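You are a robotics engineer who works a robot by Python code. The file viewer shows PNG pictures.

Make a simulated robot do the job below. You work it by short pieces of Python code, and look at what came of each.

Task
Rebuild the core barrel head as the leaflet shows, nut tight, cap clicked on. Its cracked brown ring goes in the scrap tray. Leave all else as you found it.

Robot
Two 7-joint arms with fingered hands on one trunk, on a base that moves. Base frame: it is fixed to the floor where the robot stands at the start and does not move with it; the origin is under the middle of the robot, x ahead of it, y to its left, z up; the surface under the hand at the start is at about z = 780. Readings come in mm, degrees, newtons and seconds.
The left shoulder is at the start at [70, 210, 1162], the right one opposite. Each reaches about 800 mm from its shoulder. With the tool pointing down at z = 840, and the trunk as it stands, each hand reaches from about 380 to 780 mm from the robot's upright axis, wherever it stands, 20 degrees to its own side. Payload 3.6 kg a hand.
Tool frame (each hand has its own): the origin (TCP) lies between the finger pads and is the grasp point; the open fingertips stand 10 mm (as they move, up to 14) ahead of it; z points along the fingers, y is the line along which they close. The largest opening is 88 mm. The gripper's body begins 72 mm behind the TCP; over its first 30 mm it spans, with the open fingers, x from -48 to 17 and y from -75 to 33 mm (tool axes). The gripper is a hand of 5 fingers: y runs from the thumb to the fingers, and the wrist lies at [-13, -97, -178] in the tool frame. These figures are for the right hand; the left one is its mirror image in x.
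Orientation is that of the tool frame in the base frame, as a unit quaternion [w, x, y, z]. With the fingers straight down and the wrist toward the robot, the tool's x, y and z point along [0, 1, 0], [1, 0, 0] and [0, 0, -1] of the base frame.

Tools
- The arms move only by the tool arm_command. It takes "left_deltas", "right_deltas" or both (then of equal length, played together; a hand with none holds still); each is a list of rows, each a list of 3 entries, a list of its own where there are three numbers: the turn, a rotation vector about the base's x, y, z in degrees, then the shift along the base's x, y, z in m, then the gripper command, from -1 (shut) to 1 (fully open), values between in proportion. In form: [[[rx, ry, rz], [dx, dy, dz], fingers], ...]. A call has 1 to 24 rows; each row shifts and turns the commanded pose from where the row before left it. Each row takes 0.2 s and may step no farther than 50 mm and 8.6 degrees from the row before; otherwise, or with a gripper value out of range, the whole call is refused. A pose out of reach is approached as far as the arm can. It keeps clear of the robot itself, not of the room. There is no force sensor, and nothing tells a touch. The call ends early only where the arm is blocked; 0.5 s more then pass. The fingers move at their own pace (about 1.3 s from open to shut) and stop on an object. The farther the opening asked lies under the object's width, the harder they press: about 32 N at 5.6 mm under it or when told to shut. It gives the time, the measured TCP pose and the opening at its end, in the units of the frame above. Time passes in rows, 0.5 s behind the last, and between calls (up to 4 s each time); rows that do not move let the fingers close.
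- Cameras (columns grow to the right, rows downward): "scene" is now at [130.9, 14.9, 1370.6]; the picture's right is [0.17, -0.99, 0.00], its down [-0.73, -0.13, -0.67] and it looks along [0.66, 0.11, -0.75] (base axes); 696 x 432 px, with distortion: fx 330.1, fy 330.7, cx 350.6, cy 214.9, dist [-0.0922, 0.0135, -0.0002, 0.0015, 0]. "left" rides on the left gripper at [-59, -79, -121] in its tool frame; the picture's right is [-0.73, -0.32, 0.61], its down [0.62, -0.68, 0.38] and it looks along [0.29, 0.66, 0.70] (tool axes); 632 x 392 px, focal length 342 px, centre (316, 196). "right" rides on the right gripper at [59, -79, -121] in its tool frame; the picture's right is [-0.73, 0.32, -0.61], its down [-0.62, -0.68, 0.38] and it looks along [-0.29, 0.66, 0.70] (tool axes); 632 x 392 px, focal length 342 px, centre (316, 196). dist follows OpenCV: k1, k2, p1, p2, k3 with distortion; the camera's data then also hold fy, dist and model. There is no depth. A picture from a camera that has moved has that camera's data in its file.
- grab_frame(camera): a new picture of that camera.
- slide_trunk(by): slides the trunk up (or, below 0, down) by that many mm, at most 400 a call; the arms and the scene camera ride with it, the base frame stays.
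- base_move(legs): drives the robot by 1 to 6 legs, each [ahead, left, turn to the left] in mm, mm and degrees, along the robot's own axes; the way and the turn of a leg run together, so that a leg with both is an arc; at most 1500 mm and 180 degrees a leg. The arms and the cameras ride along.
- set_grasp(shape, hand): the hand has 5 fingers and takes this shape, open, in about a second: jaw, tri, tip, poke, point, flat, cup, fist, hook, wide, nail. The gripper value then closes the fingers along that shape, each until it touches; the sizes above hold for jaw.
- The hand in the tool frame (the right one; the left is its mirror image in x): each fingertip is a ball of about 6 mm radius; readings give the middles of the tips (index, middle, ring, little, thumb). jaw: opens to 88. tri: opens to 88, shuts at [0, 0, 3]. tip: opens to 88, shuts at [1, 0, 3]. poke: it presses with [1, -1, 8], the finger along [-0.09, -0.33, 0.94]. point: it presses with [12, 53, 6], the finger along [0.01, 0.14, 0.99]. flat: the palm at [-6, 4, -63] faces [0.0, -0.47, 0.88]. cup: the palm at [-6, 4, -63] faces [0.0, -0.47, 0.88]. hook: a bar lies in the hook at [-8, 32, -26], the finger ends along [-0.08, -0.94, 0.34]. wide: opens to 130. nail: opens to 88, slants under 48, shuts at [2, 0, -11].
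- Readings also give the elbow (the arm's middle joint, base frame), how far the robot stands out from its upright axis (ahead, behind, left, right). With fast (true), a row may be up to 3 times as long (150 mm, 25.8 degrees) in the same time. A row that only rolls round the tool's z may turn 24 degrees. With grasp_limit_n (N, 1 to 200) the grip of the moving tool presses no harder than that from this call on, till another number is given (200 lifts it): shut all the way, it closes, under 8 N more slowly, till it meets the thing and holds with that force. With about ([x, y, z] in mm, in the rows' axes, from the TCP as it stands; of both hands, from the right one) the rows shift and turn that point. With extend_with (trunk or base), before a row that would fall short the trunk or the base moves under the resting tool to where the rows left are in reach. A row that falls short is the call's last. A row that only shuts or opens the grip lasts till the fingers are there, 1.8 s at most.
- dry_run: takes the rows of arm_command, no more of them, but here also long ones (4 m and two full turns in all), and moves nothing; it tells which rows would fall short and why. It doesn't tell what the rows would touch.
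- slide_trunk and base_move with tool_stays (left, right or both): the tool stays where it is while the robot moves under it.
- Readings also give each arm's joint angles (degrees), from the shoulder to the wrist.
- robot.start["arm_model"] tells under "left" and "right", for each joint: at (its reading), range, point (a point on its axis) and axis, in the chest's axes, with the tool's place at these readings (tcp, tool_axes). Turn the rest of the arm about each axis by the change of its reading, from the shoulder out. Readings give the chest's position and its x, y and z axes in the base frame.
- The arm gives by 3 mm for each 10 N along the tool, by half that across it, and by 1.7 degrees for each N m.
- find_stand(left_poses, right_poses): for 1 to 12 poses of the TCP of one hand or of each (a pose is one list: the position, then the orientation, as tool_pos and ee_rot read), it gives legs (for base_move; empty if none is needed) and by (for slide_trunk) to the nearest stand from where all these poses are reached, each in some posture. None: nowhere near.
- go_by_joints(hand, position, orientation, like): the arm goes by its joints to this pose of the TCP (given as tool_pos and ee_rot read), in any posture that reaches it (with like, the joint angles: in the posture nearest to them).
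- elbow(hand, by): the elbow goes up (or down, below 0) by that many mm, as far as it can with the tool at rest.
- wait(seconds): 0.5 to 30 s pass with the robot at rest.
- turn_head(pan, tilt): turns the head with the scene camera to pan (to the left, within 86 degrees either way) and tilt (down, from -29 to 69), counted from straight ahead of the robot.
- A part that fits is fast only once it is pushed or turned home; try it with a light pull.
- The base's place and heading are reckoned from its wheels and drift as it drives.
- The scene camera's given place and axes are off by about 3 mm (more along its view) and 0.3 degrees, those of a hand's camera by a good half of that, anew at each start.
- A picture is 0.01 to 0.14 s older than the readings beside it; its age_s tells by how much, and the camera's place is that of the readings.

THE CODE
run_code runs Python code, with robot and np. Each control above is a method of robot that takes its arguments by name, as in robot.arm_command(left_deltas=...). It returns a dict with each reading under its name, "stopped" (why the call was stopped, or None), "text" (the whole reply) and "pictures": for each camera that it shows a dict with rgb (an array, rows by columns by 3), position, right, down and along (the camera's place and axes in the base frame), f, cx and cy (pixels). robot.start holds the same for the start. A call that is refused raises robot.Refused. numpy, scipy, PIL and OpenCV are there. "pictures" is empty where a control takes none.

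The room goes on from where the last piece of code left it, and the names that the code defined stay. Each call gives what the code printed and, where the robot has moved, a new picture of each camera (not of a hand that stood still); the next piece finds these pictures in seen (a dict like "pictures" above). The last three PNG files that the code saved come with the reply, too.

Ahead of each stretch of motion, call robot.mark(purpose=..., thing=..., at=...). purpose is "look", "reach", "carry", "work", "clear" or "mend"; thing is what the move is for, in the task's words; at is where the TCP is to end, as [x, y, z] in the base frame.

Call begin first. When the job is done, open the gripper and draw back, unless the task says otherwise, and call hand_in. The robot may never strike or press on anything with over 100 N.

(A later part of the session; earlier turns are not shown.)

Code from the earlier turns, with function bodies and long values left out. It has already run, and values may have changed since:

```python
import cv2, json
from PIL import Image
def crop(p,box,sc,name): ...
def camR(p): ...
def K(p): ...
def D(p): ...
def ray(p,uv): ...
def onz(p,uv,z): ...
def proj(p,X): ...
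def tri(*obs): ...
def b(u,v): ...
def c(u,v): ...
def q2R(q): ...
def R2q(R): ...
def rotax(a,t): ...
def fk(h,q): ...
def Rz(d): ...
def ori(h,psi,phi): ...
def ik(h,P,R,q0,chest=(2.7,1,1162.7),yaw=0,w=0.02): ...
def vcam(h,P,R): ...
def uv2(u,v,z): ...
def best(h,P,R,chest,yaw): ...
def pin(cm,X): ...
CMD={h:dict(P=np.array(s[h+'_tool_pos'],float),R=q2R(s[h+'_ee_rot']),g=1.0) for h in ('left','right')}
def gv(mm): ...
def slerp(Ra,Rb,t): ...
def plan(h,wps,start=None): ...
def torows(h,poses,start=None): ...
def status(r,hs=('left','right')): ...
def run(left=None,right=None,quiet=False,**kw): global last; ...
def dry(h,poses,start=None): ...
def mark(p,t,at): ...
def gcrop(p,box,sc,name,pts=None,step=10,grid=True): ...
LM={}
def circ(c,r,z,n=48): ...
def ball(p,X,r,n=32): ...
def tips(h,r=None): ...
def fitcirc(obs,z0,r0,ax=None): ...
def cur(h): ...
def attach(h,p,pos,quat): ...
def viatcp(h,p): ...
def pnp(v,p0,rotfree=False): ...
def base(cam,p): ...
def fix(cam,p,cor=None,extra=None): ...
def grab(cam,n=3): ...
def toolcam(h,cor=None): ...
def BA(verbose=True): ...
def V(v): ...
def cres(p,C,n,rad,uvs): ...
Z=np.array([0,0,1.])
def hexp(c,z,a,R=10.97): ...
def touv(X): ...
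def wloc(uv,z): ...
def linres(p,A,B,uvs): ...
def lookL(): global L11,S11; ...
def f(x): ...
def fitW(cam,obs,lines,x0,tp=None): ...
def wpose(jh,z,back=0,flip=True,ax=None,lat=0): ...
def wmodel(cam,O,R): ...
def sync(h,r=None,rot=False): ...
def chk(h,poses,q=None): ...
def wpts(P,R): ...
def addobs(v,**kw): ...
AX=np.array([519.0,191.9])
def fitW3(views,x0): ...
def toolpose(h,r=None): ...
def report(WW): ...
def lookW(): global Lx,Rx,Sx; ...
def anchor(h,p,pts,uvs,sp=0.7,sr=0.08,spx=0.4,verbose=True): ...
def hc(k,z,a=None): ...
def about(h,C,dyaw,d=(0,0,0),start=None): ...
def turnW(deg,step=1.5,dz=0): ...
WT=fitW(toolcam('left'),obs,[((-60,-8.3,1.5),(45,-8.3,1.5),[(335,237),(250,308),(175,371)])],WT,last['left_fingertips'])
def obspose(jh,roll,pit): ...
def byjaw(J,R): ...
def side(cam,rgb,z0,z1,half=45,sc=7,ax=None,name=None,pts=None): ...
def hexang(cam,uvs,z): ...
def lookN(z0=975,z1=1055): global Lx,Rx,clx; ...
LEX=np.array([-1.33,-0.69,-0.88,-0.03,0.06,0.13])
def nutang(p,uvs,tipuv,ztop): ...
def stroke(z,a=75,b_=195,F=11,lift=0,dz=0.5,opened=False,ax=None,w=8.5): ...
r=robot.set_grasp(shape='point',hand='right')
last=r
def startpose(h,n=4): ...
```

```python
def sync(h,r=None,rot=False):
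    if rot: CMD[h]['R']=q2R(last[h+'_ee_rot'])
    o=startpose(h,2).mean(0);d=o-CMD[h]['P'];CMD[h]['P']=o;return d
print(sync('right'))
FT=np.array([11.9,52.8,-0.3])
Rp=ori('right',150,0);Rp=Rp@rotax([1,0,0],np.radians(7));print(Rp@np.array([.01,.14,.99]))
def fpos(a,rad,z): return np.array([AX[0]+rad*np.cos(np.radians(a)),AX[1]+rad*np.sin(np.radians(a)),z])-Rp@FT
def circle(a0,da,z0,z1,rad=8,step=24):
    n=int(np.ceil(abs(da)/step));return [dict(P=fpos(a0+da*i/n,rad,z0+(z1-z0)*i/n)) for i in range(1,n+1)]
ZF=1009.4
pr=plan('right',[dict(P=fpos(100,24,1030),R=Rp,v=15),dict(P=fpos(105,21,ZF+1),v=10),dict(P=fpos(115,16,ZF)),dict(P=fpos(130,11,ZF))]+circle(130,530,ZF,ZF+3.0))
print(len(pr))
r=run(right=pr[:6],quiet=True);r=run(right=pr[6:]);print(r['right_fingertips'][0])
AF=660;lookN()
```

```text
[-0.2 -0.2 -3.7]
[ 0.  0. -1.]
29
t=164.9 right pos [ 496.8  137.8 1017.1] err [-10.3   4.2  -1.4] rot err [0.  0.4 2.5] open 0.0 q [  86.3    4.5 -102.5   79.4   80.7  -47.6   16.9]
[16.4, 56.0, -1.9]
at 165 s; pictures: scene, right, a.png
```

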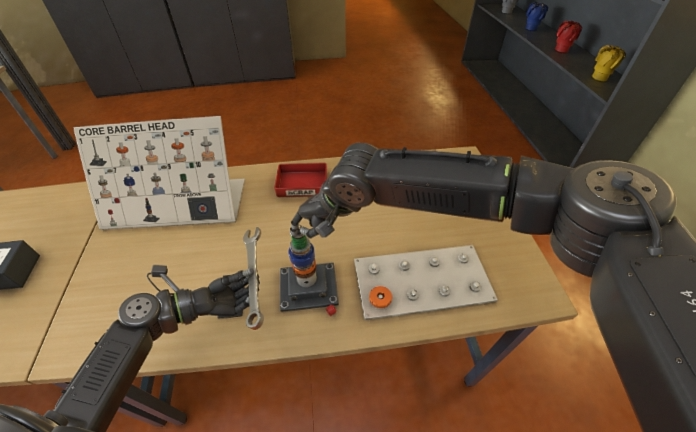

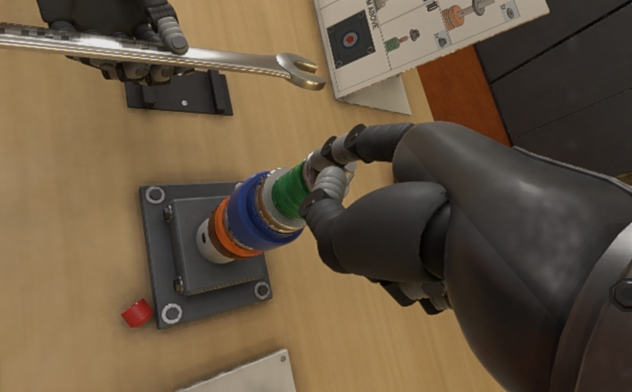

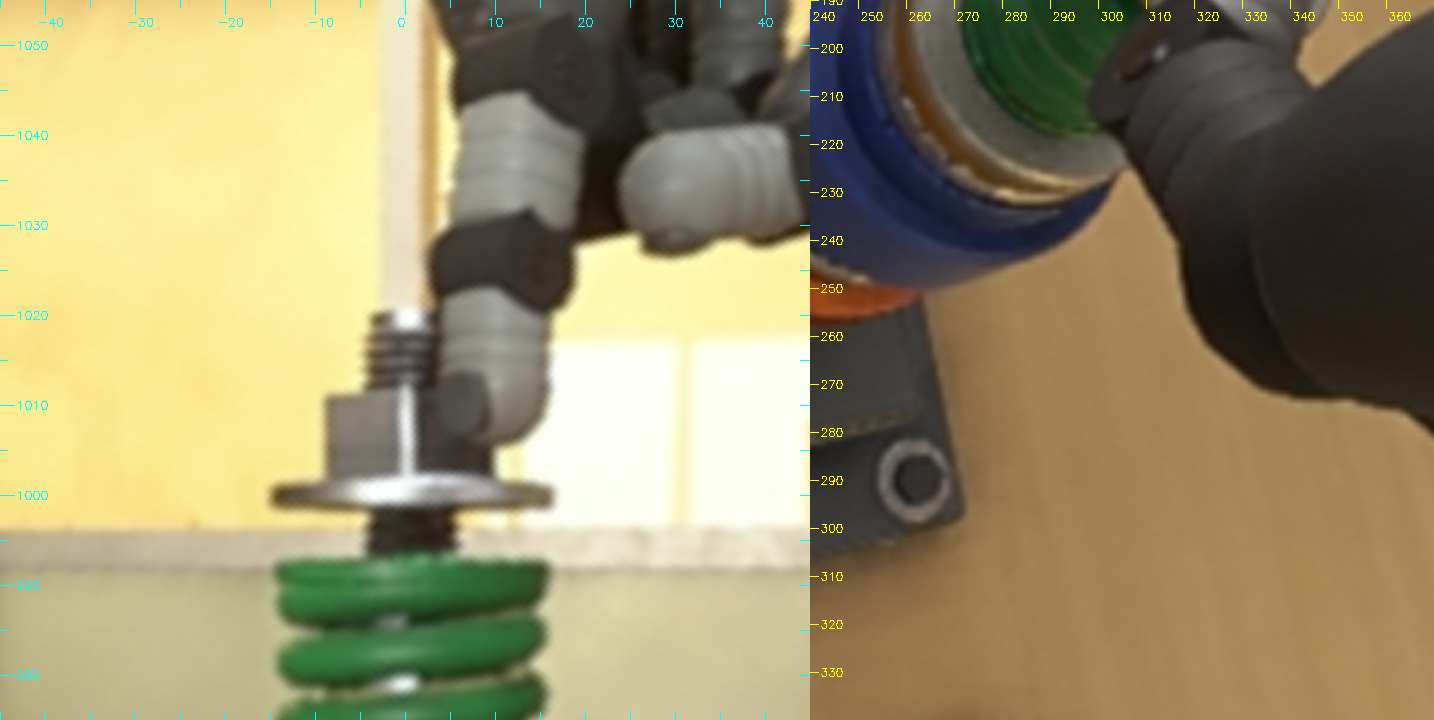

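```python
o=startpose('right',2);print(o,o.mean(0),'cmd',CMD['right']['P'],'reading',last['right_tool_pos'])
t=tips('right')[0];print('ball',t,np.degrees(np.arctan2(*(t[:2]-AX)[::-1])),np.linalg.norm(t[:2]-AX))
print(last['text'])
```

```text
[[ 506.5  132.2 1016.7]
 [ 506.9  133.1 1017.8]
 [ 507.2  133.8 1018.8]
 [ 506.5  133.3 1017.9]
 [ 506.9  132.6 1018. ]] [ 506.8  133.  1017.8] cmd [ 507.1  133.6 1018.5] reading [496.8, 137.8, 1017.1]
ball [ 508.   194.9 1012.1] 164.85078542662743 11.424317303058816
time_s: 164.9
left_tool_pos: [432.0, 266.0, 961.1]
left_ee_rot: [-0.288, 0.152, -0.531, 0.783]
left_opening: 0.2
left_shape: jaw
left_fingertips: [[-4.9, 7.4, 2.8], [9.4, 4.9, 2.9], [23.3, 3.0, 0.1], [35.3, 3.1, -10.1], [0.2, -6.4, 2.4]]
left_joint angles: [-18.5, 32.8, 8.5, 96.8, 112.5, -53.9, 86.0]
left_elbow: [13.8, 380.5, 1045.5]
right_tool_pos: [496.8, 137.8, 1017.1]
right_ee_rot: [-0.018, 0.237, 0.97, -0.06]
right_opening: 0.0
right_shape: point
right_fingertips: [[16.4, 56.0, -1.9], [-8.1, -5.1, -47.7], [-21.0, -8.7, -51.8], [-31.5, -8.9, -55.7], [15.2, 26.5, -21.6]]
right_joint angles: [86.3, 4.5, -102.5, 79.4, 80.7, -47.6, 16.9]
right_elbow: [377.2, -207.6, 1272.5]
right joints allow a turn about the tool's z of: [80.0, -60.0]
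trunk travel left (down, up): [-837.0, 103.0]
robot x, y, heading: [0.2, 0.3, -0.1]
stands out: [557.0, 267.0, 473.0, 269.0]
chest position: [-2.4, 4.7, 1297.3]
chest axes: [[1.0, 0.0003, 0.0014], [-0.0003, 1.0, -0.0037], [-0.0014, 0.0037, 1.0]]
head pan, tilt: [9.7, 48.0]
at 165 s; pictures: scene
```

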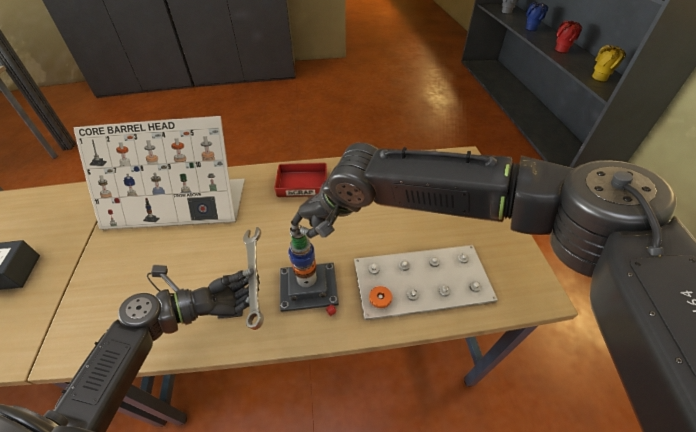

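```python
mark('mend','nut',fpos(160,26,1045))
r=run(right=plan('right',[dict(P=fpos(165,12,1011),v=10),dict(P=fpos(163,24,1013),v=8),dict(P=fpos(160,26,1058),v=20)]))
print(last['chest position'])
def rng(ch,yaw=0,z=1013):
    q0,e,m=ik('right',(*AX,z),ori('right',140,0),np.array([75,-5,-92,73,55,-55,40.]),ch,yaw);out=[]
    if e>1: return None
    for sg in (-1,1):
        q=q0;psi=140
        while abs(psi-140)<170:
            q2,e,m=ik('right',(*AX,z),ori('right',psi+sg*6,0),q,ch,yaw)
            if e>0.5: break
            q=q2;psi+=sg*6
        out.append(psi)
    return out
for dx,dy in ((0,0),(0,80),(0,160),(50,80),(50,160),(0,240)):
    print(dx,dy,[(dz,rng(np.array([2.7+dx,1+dy,1302+dz]))) for dz in (-80,0,95)])
```

```text
t=167.5 right pos [ 479.   150.2 1063.5] err [ 0.3  0.8 -0.6] rot err [0.1 0.1 0. ] open 80.5 q [  91.8    3.9 -100.6   85.5   79.3  -52.    26.8]
[2.1, 3.0, 1299.0]
0 0 [(-80, [74, 206]), (0, [74, 200]), (95, [86, 182])]
0 80 [(-80, [50, 224]), (0, [50, 224]), (95, [50, 206])]
0 160 [(-80, [20, 230]), (0, [14, 230]), (95, [20, 224])]
50 80 [(-80, [44, 236]), (0, [50, 242]), (95, [50, 236])]
50 160 [(-80, [8, 248]), (0, [8, 254]), (95, [8, 254])]
0 240 [(-80, [2, 230]), (0, [-4, 236]), (95, [-4, 236])]
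at 167 s; pictures: scene, right
```

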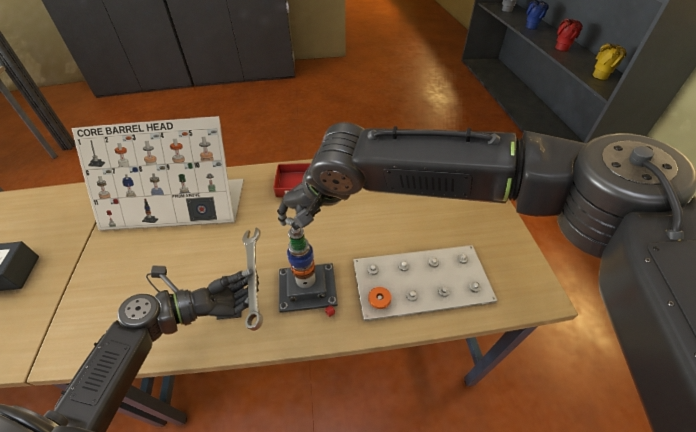

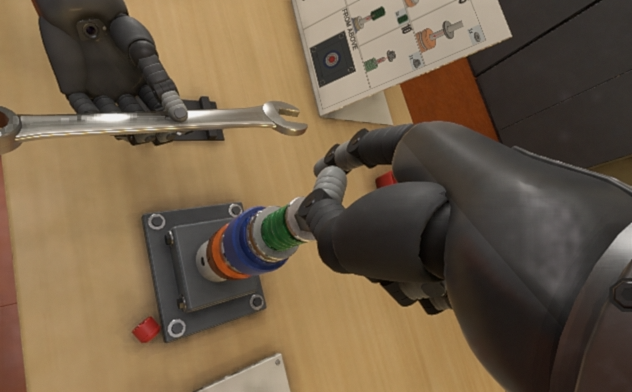

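```python
r=robot.set_grasp(shape='tip',hand='right');last=r;CMD['right']['g']=1.0
print(sync('right'))
FL=1003.9   # flange top
HEX=0.0
mark('reach','nut',(*AX,FL+6.5))
r=run(right=plan('right',[dict(P=(510,182,1048),R=ori('right',105,0),g=gv(32),v=25),dict(P=(*AX,1032),R=ori('right',88,0),v=20),dict(P=(*AX,FL+10),v=10),dict(P=(*AX,FL+6.5),g=gv(24),v=2)]),grasp_limit_n=11)
print(sync('right'))
mark('work','nut',(*AX,1030))
def turnrows(b_,dz,w=9.4): return [dict(g=-1),dict(R=ori('right',b_,0),d=(0,0,dz),w=w)]
r=run(right=plan('right',turnrows(197,2.0)));print(r['right_fingertips'][0],r['right_fingertips'][4]);print(sync('right'))
lookN(985,1065)
```

```text
[-0.2 -0.6 -0.7]
t=171.6 right pos [ 519.1  192.2 1009.9] err [ 0.1  0.3 -0.5] rot err [ 0.1 -0.1  0.2] open 24.4 q [ 78.2 -15.4 -97.5  65.3  43.7 -79.3  90.5]
[ 0.1 -0.2 -0.5]
t=174.9 right pos [ 520.   191.9 1011.4] err [ 0.9  0.2 -0.5] rot err [-0.1  0.3  0. ] open 19.3 q [ 74.7 -16.  -81.6  33.1 105.3 -66.9 -66.7]
[1.7, 12.7, 2.5] [4.1, -14.3, 2.4]
[0.3 0.6 0.6]
at 175 s; pictures: scene, right, a.png
```

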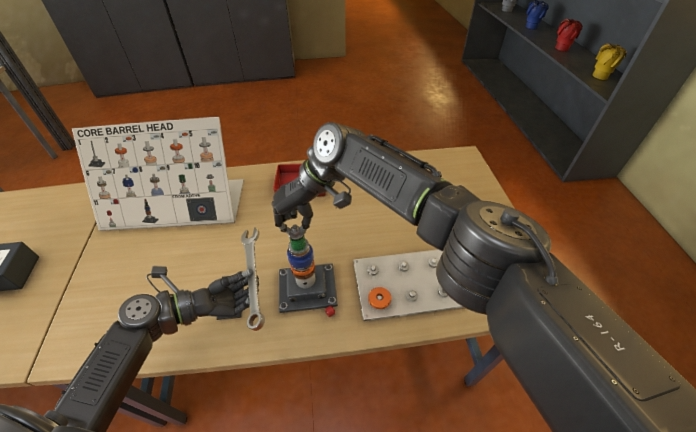

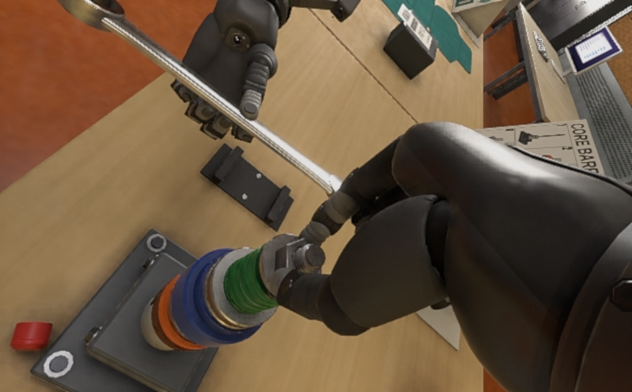

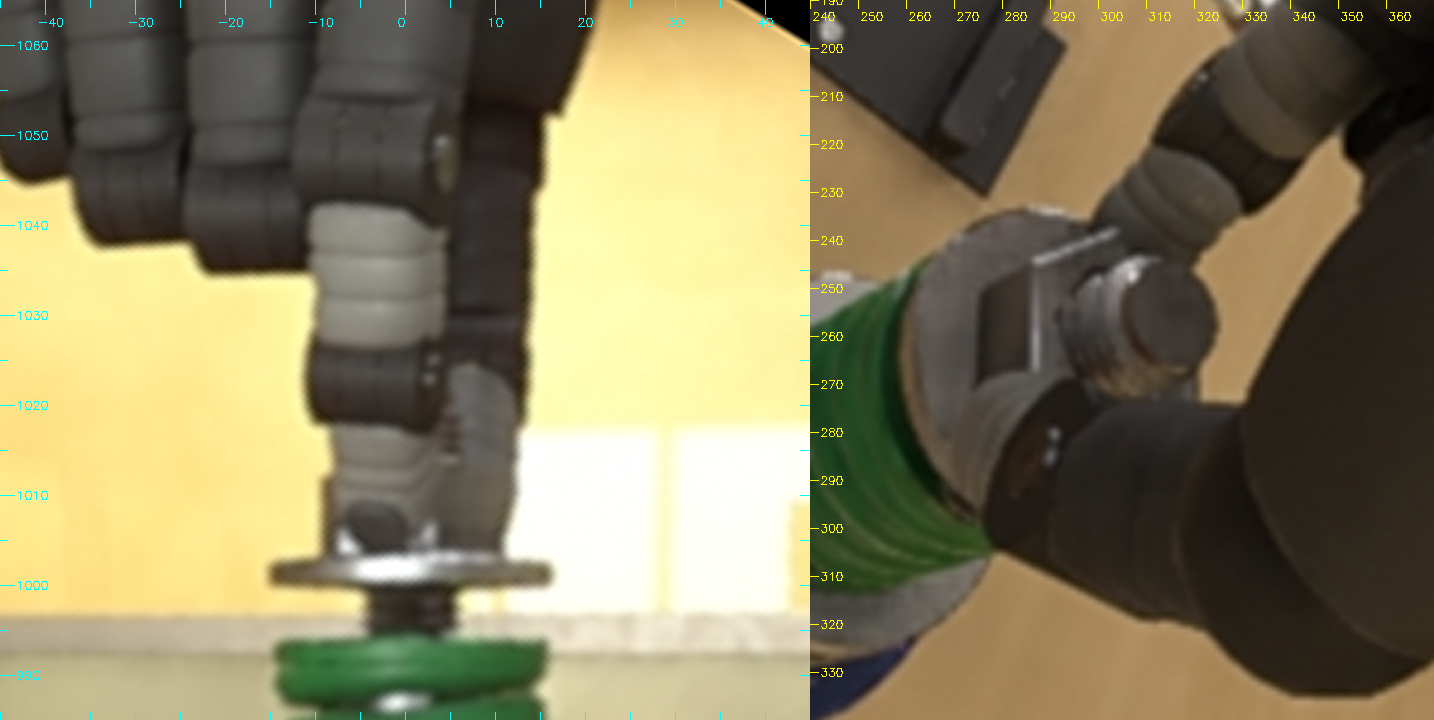

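```python
def sidemap(cam,rgb,xs,zs,ax=None):
    ax=AX if ax is None else np.array(ax)
    d=ax-cam['position'][:2];d/=np.linalg.norm(d);rt=np.array([d[1],-d[0],0])
    Xg,Zg=np.meshgrid(xs,zs);P=np.array([*ax,0])+Xg[...,None]*rt+Zg[...,None]*Z
    cc=(P.reshape(-1,3)-cam['position'])@camR(cam).T
    uv=(cc[:,:2]/cc[:,2:]*cam['f']+[cam['cx'],cam['cy']]).reshape(*Xg.shape,2).astype(np.float32)
    return cv2.remap(rgb,uv[...,0],uv[...,1],cv2.INTER_CUBIC).astype(float)
def gap():
    p=grab('left',2);c=fix('left',p,extra=LEX);zs=np.arange(988,1035,0.1)
    im=sidemap(c,p['rgb'],np.arange(-12.5,-8.5,0.25),zs).mean(1);red=im[:,0]
    i=np.argmax((red>140)&(zs>989));j=i+np.argmax(red[i:]<140) if red[i:].min()<140 else i
    # skip the sill, which is only a little darker
    return round(zs[i],1),round(zs[j]-zs[i],2)
print(gap())
def stroke1(z,a=76,b_=197,pull=1.2,sgn=1):
    wps=[dict(g=gv(30)),dict(P=(*AX,z+2.5)),dict(R=ori('right',a,0),w=21),dict(P=(*AX,z+1),g=gv(24)),dict(P=(*AX,z))]+turnrows(b_,sgn*0.55+pull)
    pr=plan('right',wps);r=run(right=pr,quiet=True,grasp_limit_n=11);d=sync('right')
    g=gap();print(r['time_s'],len(pr),'z',z,'gap',g,'tips',r['right_fingertips'][0],r['right_fingertips'][4],'drift',d,'err',np.array(r['right_tool_pos'])-CMD['right']['P'])
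    return g[1]
G=gap()[1]
for i in range(3):
    G=stroke1(998.2+G+6.5)
lookN(985,1065)
```

```text
(np.float64(994.1), np.float64(6.0))
181.7 24 z 1010.6 gap (np.float64(993.9), np.float64(6.7)) tips [1.2, 13.1, 3.1] [1.9, -13.7, 1.9] drift [-0.2 -0.1 -0.6] err [0.5 0.6 0.6]
188.5 24 z 1011.4000000000001 gap (np.float64(994.0), np.float64(7.0)) tips [0.1, 14.6, 3.2] [0.5, -13.9, 2.2] drift [ 0.3 -0.7 -0.3] err [-0.4  1.4 -0.6]
195.1 24 z 1011.7 gap (np.float64(994.0), np.float64(7.1)) tips [-0.1, 13.2, 3.4] [1.0, -13.6, 2.2] drift [-0.2  0.4 -0.3] err [-0.5 -0.3 -0.8]
at 195 s; pictures: scene, a.png
```

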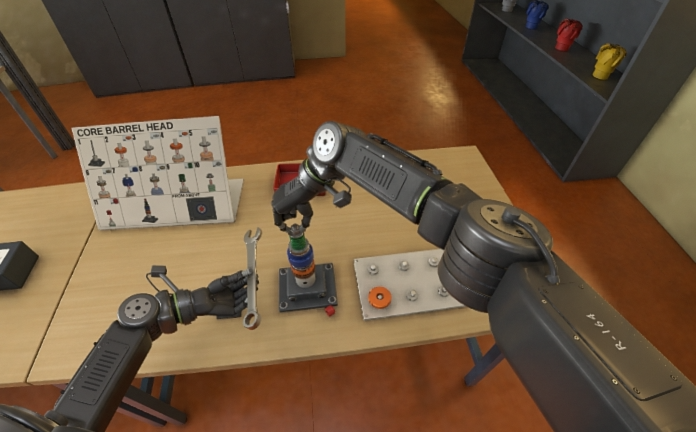

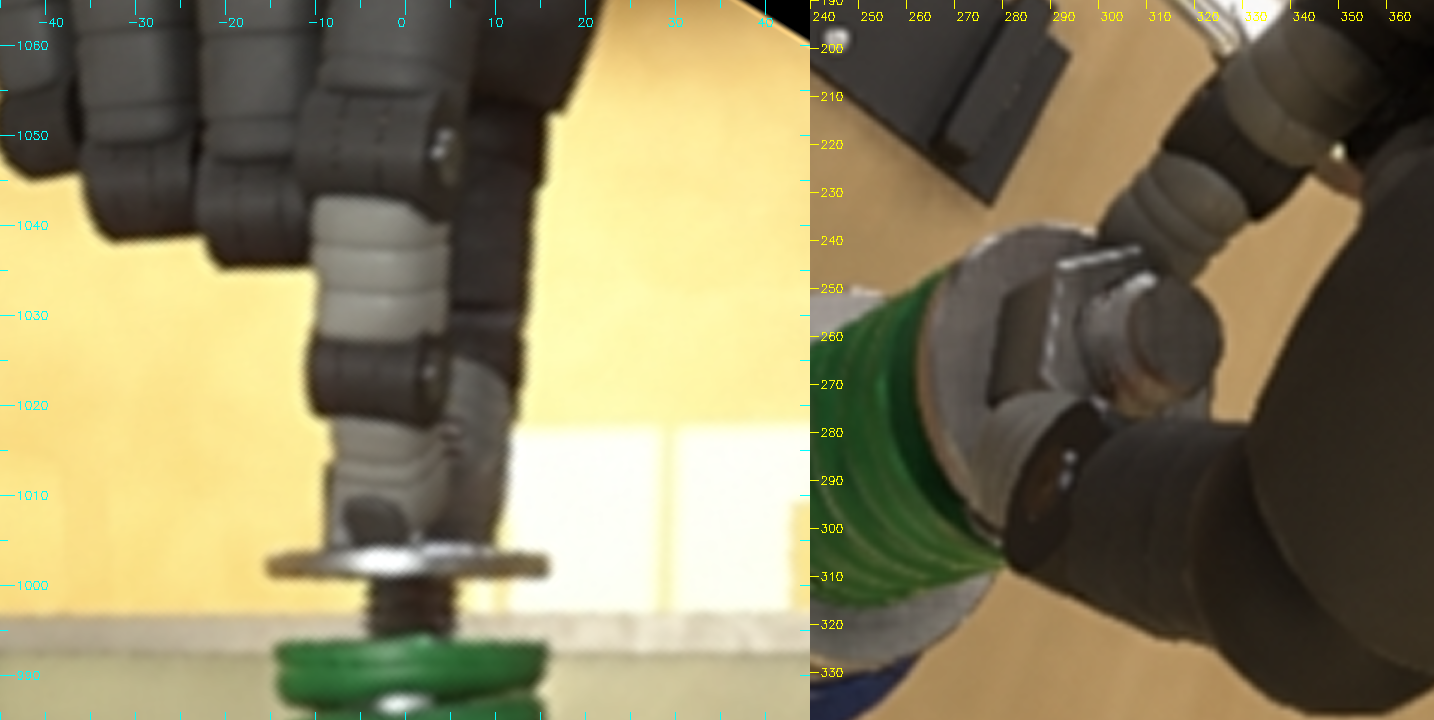

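```python
import inspect
S=grab('scene');Image.fromarray(cv2.resize(S['rgb'],None,fx=2,fy=2,interpolation=cv2.INTER_CUBIC)).save('s.png')
lookN(975,1055)
Image.fromarray(np.hstack([cv2.resize(Lx['rgb'],None,fx=1.5,fy=1.5),cv2.resize(Rx['rgb'],None,fx=1.5,fy=1.5)])).save('b.png')
```

```text
at 195 s; pictures: s.png, a.png, b.png
```

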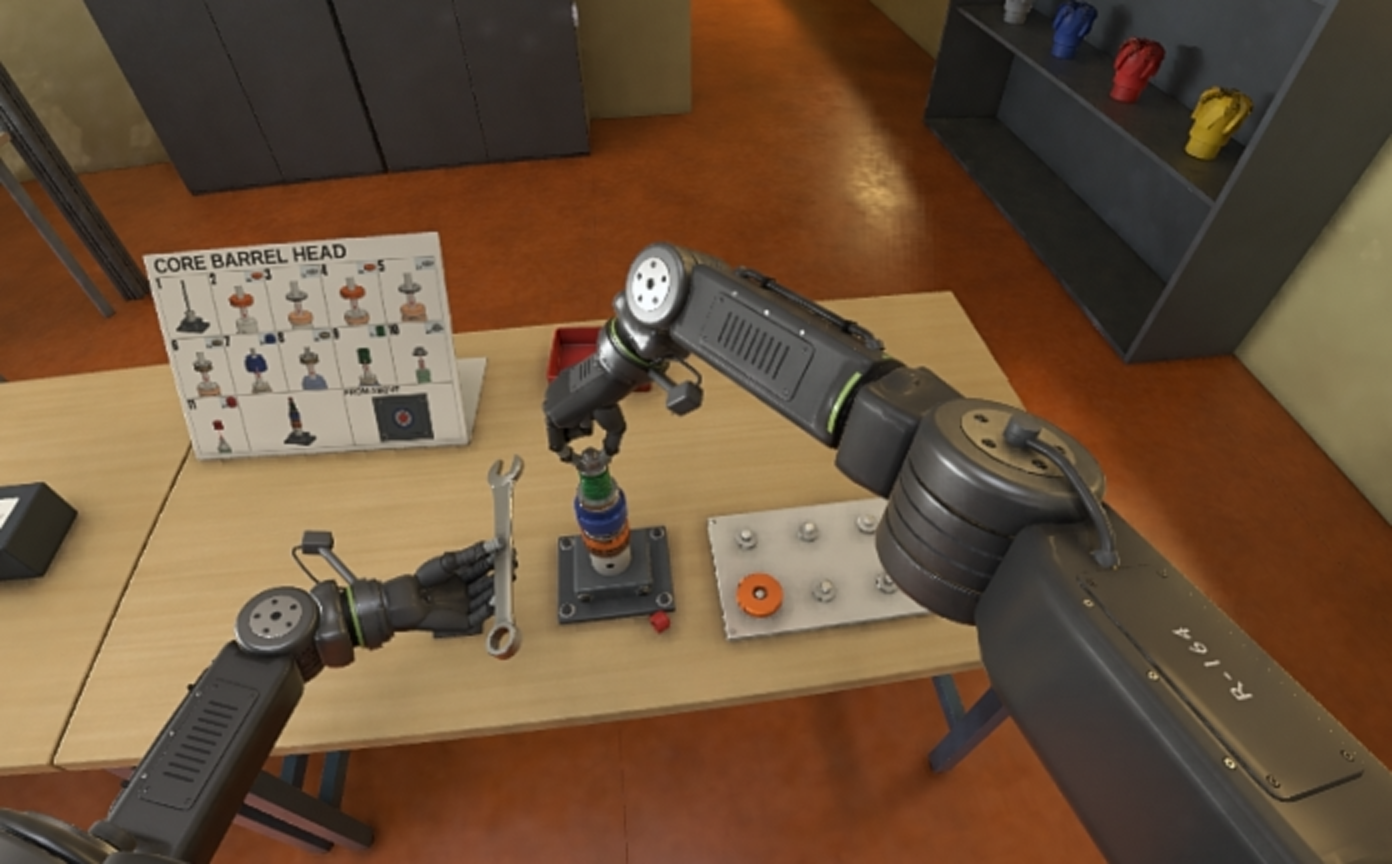

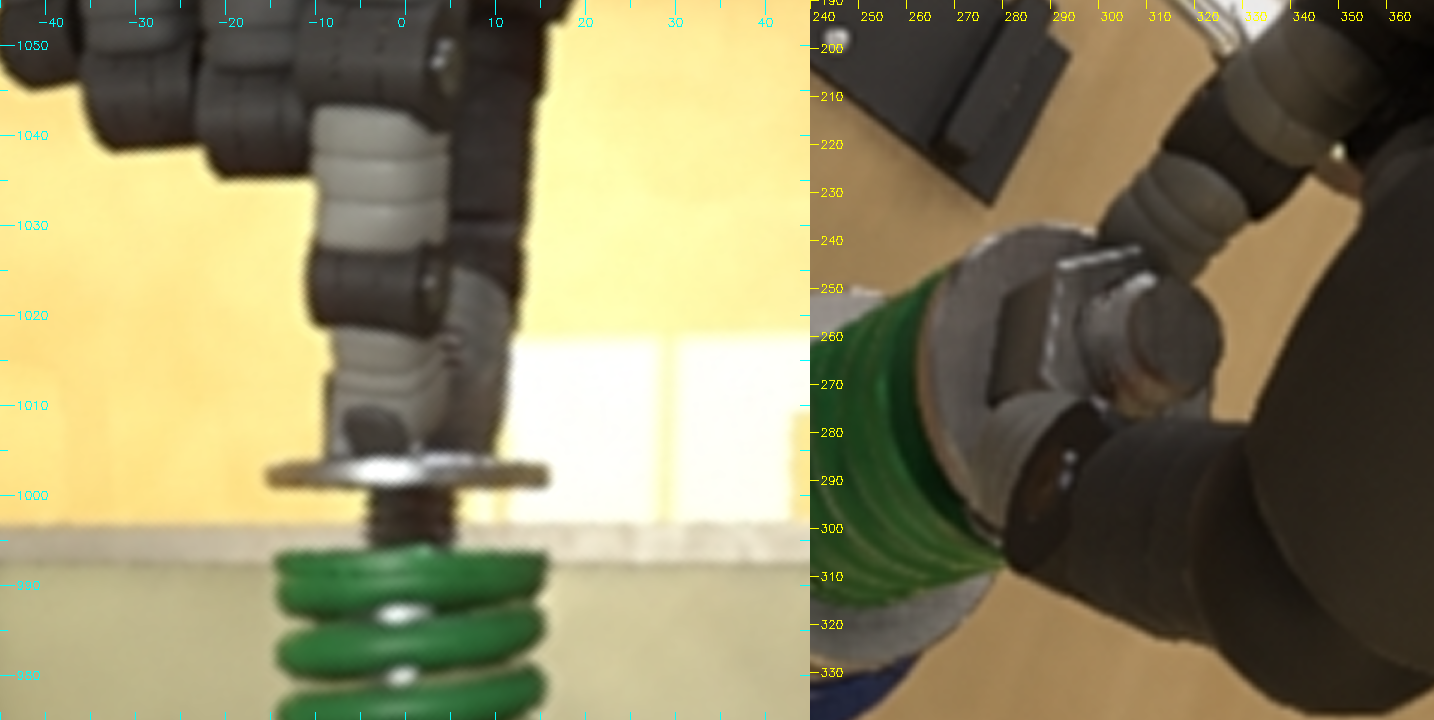

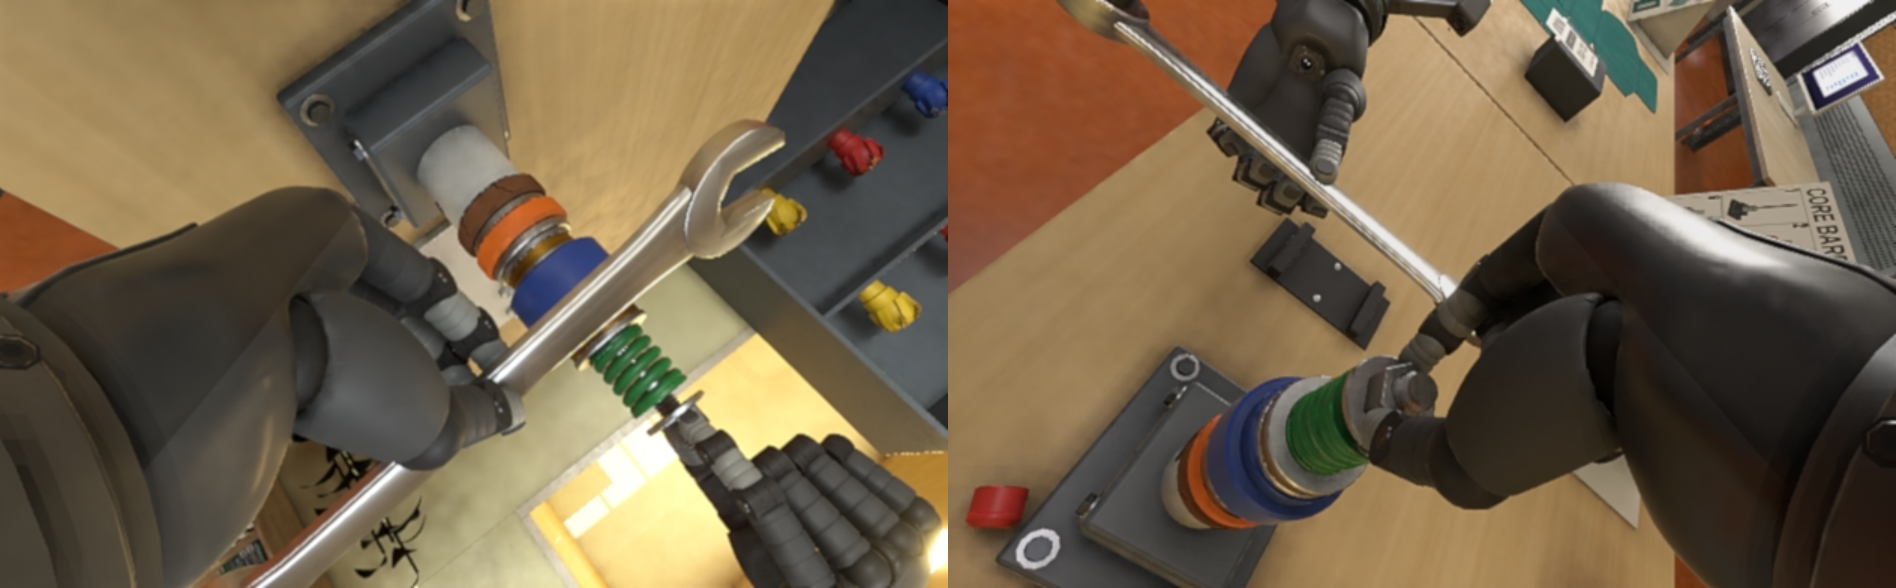

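```python
mark('carry','nut',(*AX,1042))
pr=plan('right',[dict(P=(*AX,1018.5),v=2)])
r=run(right=pr,grasp_limit_n=11);print(gap());lookN(975,1055)
```

```text
t=196.2 right pos [ 519.   194.2 1017.8] err [ 0.   2.3 -0.7] rot err [-0.1  0.2  0. ] open 19.3 q [ 76.5 -15.2 -85.3  34.8 109.3 -65.9 -65.8]
(np.float64(994.0), np.float64(10.5))
at 196 s; pictures: scene, right, a.png
```

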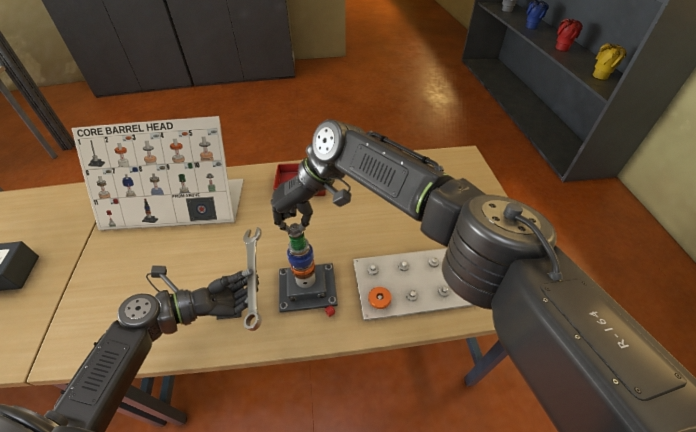

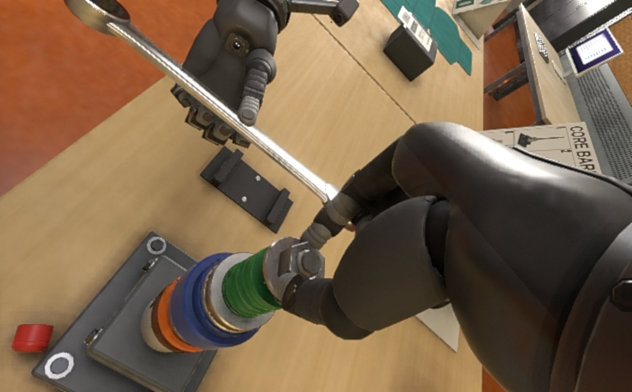

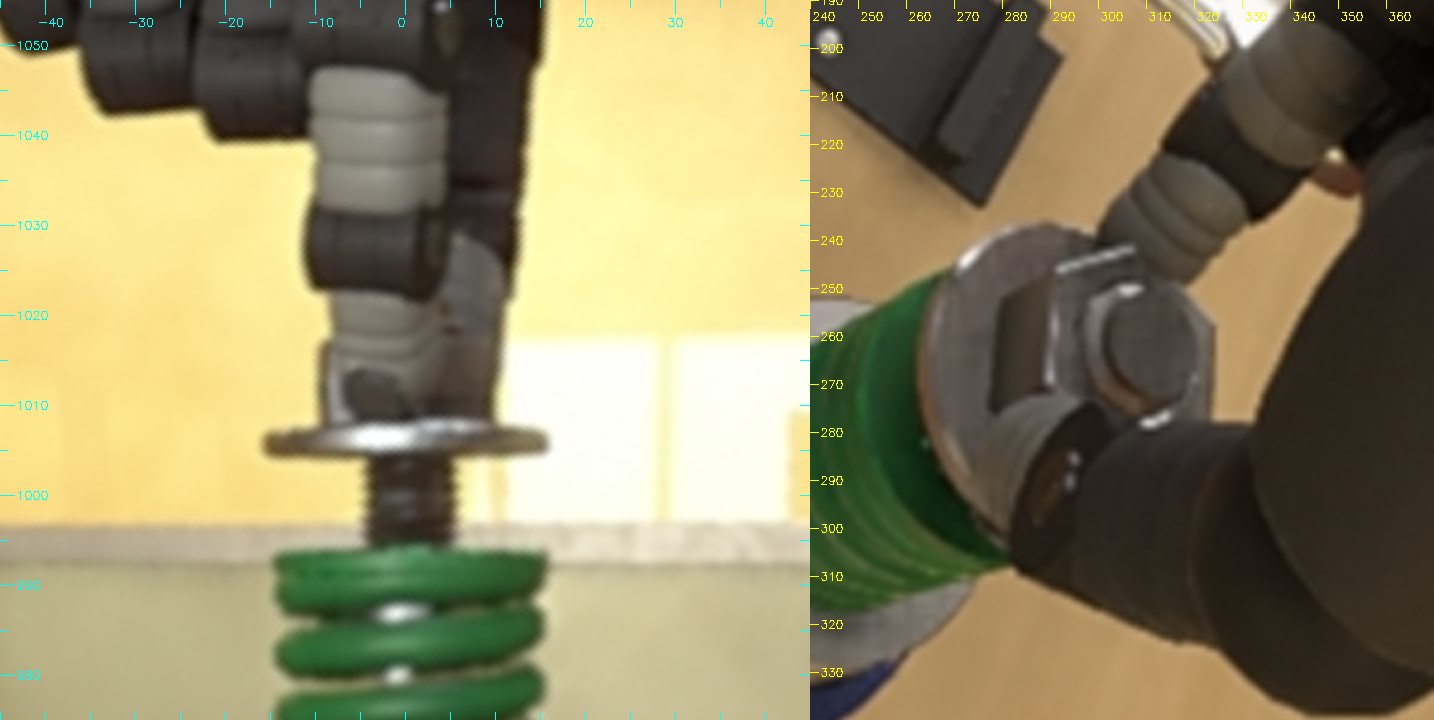

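```python
print({k:np.round(v,1).tolist() for k,v in LM.items()})
ch=np.array(last['chest position'])
for (u,v) in [(445,-68),(500,-70),(545,-70),(420,-120),(420,-200),(640,-130)]:
    for psi in (90,107,125,150):
        q,e,m=ik('right',uv2(u,v,790),ori('right',psi,0),np.array([30,-20,-20,50,60,-60,-30.]),ch)
        print(u,v,psi,q,round(e,1),round(m))
S=grab('scene');cs=fix('scene',S)
pts=[proj(cs,np.array([uv2(u,v,z) for z in (796,806)])) for u in (494,574) for v in (-141,-221,-301,-381)]
gcrop(S,(340,230,500,330),8,'a.png',pts)
```

```text
{'boltFL': [457.2, 233.1, 792.8], 'boltBL': [546.5, 260.5, 794.4], 'boltFR': [490.8, 122.3, 792.7], 'boltBR': [580.8, 149.8, 793.4], 'plBL': [612.5, 81.0, 790.3], 'ped1': [590.3, 35.4, 796.0], 'scrL': [457.7, 392.4, 784.8], 'scrR': [469.4, 354.1, 785.1], 'jawL': [548.7, 408.6, 802.0], 'jawR': [559.5, 392.0, 801.5], 'tipL': [565.7, 419.9, 801.8], 'tipR': [576.7, 402.5, 802.5], 'n9': [518.6, 387.9, 802.7], 'ring': [365.8, 342.6, 805.6], 'cap': [519.5, 191.4, 1026.4], 'hole': [496.8, 184.6, 844.5], 'restBR': [528.5, 362.2, 782.7], 'restBL': [511.8, 418.0, 782.4], 'plFL': [465.4, 35.8, 790.1], 'stip': [519.0, 192.0, 1022.1], 'wjR': [478.7, 239.1, 1017.7], 'wjL': [465.5, 225.0, 1015.8], 'wtR': [493.3, 225.6, 1018.4], 'wtL': [480.3, 210.7, 1017.0], 'wtLb': [481.3, 210.2, 1009.6], 'hx198': [508.4, 188.8, 1007.7], 'hx138': [510.7, 199.3, 1007.9], 'hb198': [508.7, 188.8, 998.3]}
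445 -68 90 [ 14.3  -3.3 -52.3  76.1 -21.6 -65.9  58.7] 0.0 15
445 -68 107 [ 21.5   5.4 -62.3  79.4  -6.1 -59.1  50.1] 0.0 22
445 -68 125 [ 21.8   8.1 -59.6  79.9   7.5 -50.8  26.1] 0.0 30
445 -68 150 [ 22.9   7.8 -53.5  75.6  32.8 -48.4 -16.3] 0.0 31
500 -70 90 [ 29.4  -4.9 -62.4  60.9 -10.1 -62.2  66.9] 0.0 18
500 -70 107 [ 32.3   0.9 -67.2  64.7   1.5 -53.3  52.4] 0.0 24
500 -70 125 [ 30.4   2.4 -60.5  64.9  14.  -45.4  23. ] 0.0 25
500 -70 150 [ 31.7   1.1 -53.2  58.5  40.4 -44.5 -23.9] 0.0 24
545 -70 90 [ 38.3 -11.9 -64.7  42.2  -4.7 -53.8  67.9] 0.0 11
545 -70 107 [ 40.3  -5.9 -70.4  47.6   8.1 -45.5  51.7] 0.0 17
545 -70 125 [ 39.9  -3.8 -65.6  47.5  23.1 -37.8  21. ] 0.0 19
545 -70 150 [ 42.9  -6.3 -59.5  36.4  56.2 -36.9 -33.5] 0.0 17
420 -120 90 [  5.2   0.7 -41.6  86.8 -22.5 -63.5  47.8] 0.0 18
420 -120 107 [ 10.1   9.3 -48.   88.9  -7.  -57.6  36.1] 0.0 23
420 -120 125 [ 11.8  12.2 -46.6  88.5   9.5 -51.7  12.5] 0.0 29
420 -120 150 [ 15.8  13.3 -44.3  83.7  35.2 -52.  -24.8] 0.0 29
420 -200 90 [  4.8   8.7 -34.8  90.8 -13.2 -60.3  40.7] 0.0 21
420 -200 107 [  4.   10.1 -30.5  91.4   0.9 -54.1  16.4] 0.0 27
420 -200 125 [  5.4  11.3 -27.2  89.6  18.9 -52.9 -10.7] 0.0 28
420 -200 150 [ 13.4  17.  -32.5  83.   43.9 -55.5 -39.4] 0.0 25
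640 -130 90 [ 50.5 -19.  -52.8  11.2  -3.4 -29.2  58.8] 35.4 4
640 -130 107 [ 51.3 -16.7 -57.5  11.2  18.3 -22.2  30.1] 31.9 6
640 -130 125 [ 50.2 -16.4 -31.3  11.2  27.9 -21.7 -18.9] 35.0 7
640 -130 150 [ 51.4 -14.4 -29.5  11.1  52.7 -29.9 -62.8] 49.1 9
at 196 s; pictures: a.png
```

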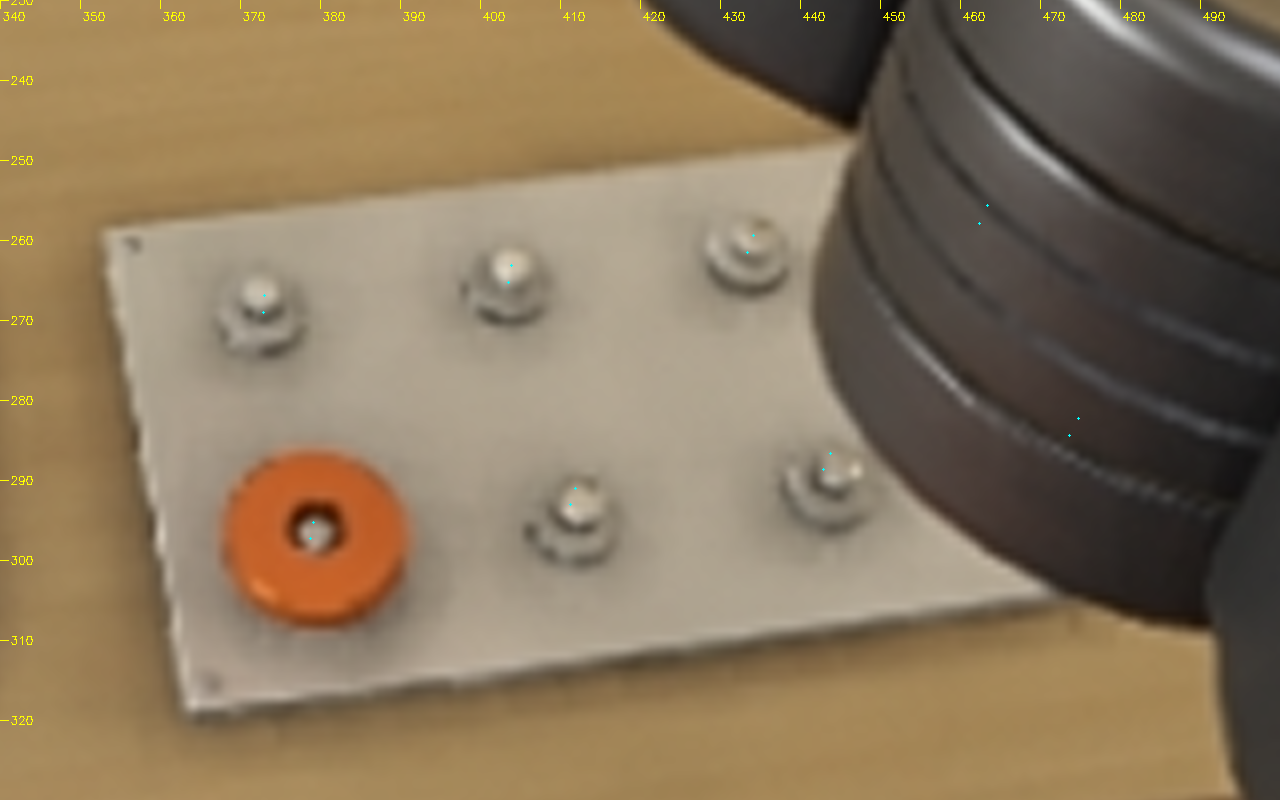

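```python
try:
    Wp=wpts(CMD['left']['P'],CMD['left']['R'],WT);print(np.shape(Wp))
except Exception as e: print(e)
print(WT)
NUTP=uv2(500,-70,792.6);print(NUTP)
wps=[dict(P=(*AX,1030),v=6),dict(P=(*AX,1046),v=8),dict(P=(514,160,1052),R=ori('right',181,0)),dict(P=(505,115,1035),R=ori('right',165,0)),dict(P=(499,88,960),R=ori('right',145,0)),dict(P=(*NUTP[:2],850),R=ori('right',125,0)),dict(P=(*NUTP[:2],812),v=20),dict(P=(*NUTP[:2],798),v=7),dict(P=NUTP,v=3)]
pr=plan('right',wps);print(len(pr));chk('right',pr[::2]);dry('right',pr)
```

```text
wpts() takes 2 positional arguments but 3 were given
(array([-0.2, -0.6,  3.4]), array([[-1. ,  0.2,  0.2],
       [ 0.1, -0.1,  1. ],
       [ 0.2,  1. ,  0.1]]))
[498.3  81.  792.6]
20
[ 519.   191.9 1024.2] [ 78.6 -15.7 -89.8  33.8 115.  -64.9 -66.8] 0.0 7 elbow [ 352.1  -99.6 1242.8] wrist [ 559.4  102.9 1202.1]
[ 519.   191.9 1038. ] [ 80.3 -14.8 -90.3  35.8 116.1 -65.1 -65.3] 0.0 8 elbow [ 355.2 -103.8 1250.8] wrist [ 559.4  102.9 1215.8]
[ 516.5  175.9 1049. ] [ 81.2  -5.8 -90.   52.7 109.7 -58.6 -49. ] 0.0 17 elbow [ 369.  -150.7 1253.4] wrist [ 544.1   82.2 1226.8]
[ 509.5  137.5 1043.5] [ 79.9   6.8 -90.1  74.2  92.7 -50.7 -19.9] 0.0 30 elbow [ 373.6 -217.9 1245.7] wrist [ 510.2   39.8 1221.3]
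[ 503.  106. 1010.] [ 74.9  14.  -90.3  85.7  72.5 -48.2   5.4] 0.0 33 elbow [ 364.5 -256.1 1219.9] wrist [ 478.9   11.3 1187.8]
[499.  88. 960.] [ 67.2  16.3 -90.2  89.2  53.  -48.9  25.7] 0.0 32 elbow [ 349.4 -268.4 1182.2] wrist [ 453.7    1.4 1137.8]
[498.6  83.3 886.7] [ 55.3  13.5 -87.6  83.2  33.9 -50.   40.2] 0.0 31 elbow [ 322.2 -253.5 1126.9] wrist [ 434.5    9.5 1064.5]
[498.3  81.  831. ] [ 45.7   9.7 -82.5  74.4  23.2 -48.1  43. ] 0.0 33 elbow [ 293.4 -233.5 1087.7] wrist [ 426.2   15.1 1008.8]
[498.3  81.  805. ] [ 42.2   7.5 -80.1  68.6  21.  -44.5  40.1] 0.0 31 elbow [ 281.3 -222.  1074.8] wrist [426.2  15.1 982.8]
[498.3  81.  795.3] [ 41.3   6.6 -79.6  66.2  20.4 -42.9  39.4] 0.0 30 elbow [ 277.9 -217.3 1071.4] wrist [426.2  15.1 973.1]
every row is in reach
right fingertips at the last pose, as now bent (base frame): [[509.0, 89.0, 790.0], [501.0, 74.0, 842.0], [507.0, 62.0, 848.0], [513.0, 53.0, 852.0], [486.0, 74.0, 791.0]]
at 196 s; pictures: scene
```

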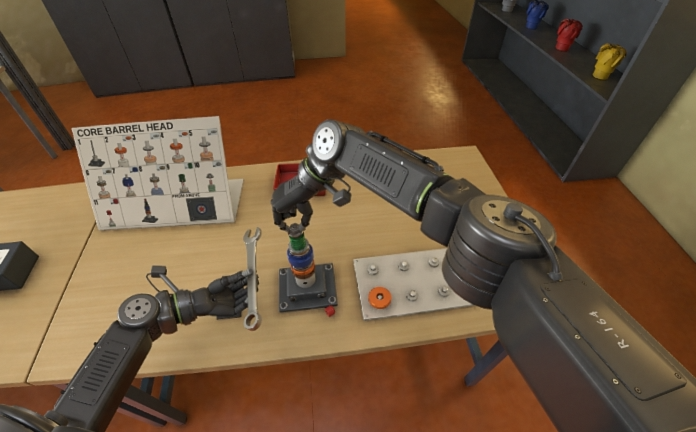

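```python
print(wpts(CMD['left']['P'],CMD['left']['R']))
mark('carry','nut',NUTP)
r=run(right=pr,grasp_limit_n=11);print(sync('right'),r['right_fingertips'])
Lx=grab('left');Rx=grab('right');clx=fix('left',Lx,extra=LEX)
a=side(clx,Lx['rgb'],950,1035,45,9,name='a.png')
gcrop(Rx,(220,170,400,350),5,'b.png');RN1=Rx
```

```text
[[539.  318.1 957.9]
 [543.5 294.4 971.4]
 [515.6 318.6 951.9]
 [436.8 262.8 961.9]
 [328.1 212.1 961.9]]
t=200.6 right pos [498.   80.7 791.7] err [-0.3 -0.3 -0.9] rot err [ 0.3 -0.2  0.2] open 17.1 q [  55.1    6.3 -103.9   65.9   25.3  -36.    61. ]
[-0.2  0.2  0. ] [[-0.1, 13.2, 3.4], [-7.0, -2.2, -49.3], [-20.9, -3.1, -54.5], [-31.6, -3.7, -59.4], [0.8, -12.4, 1.3]]
at 201 s; pictures: scene, right, a.png, b.png
```

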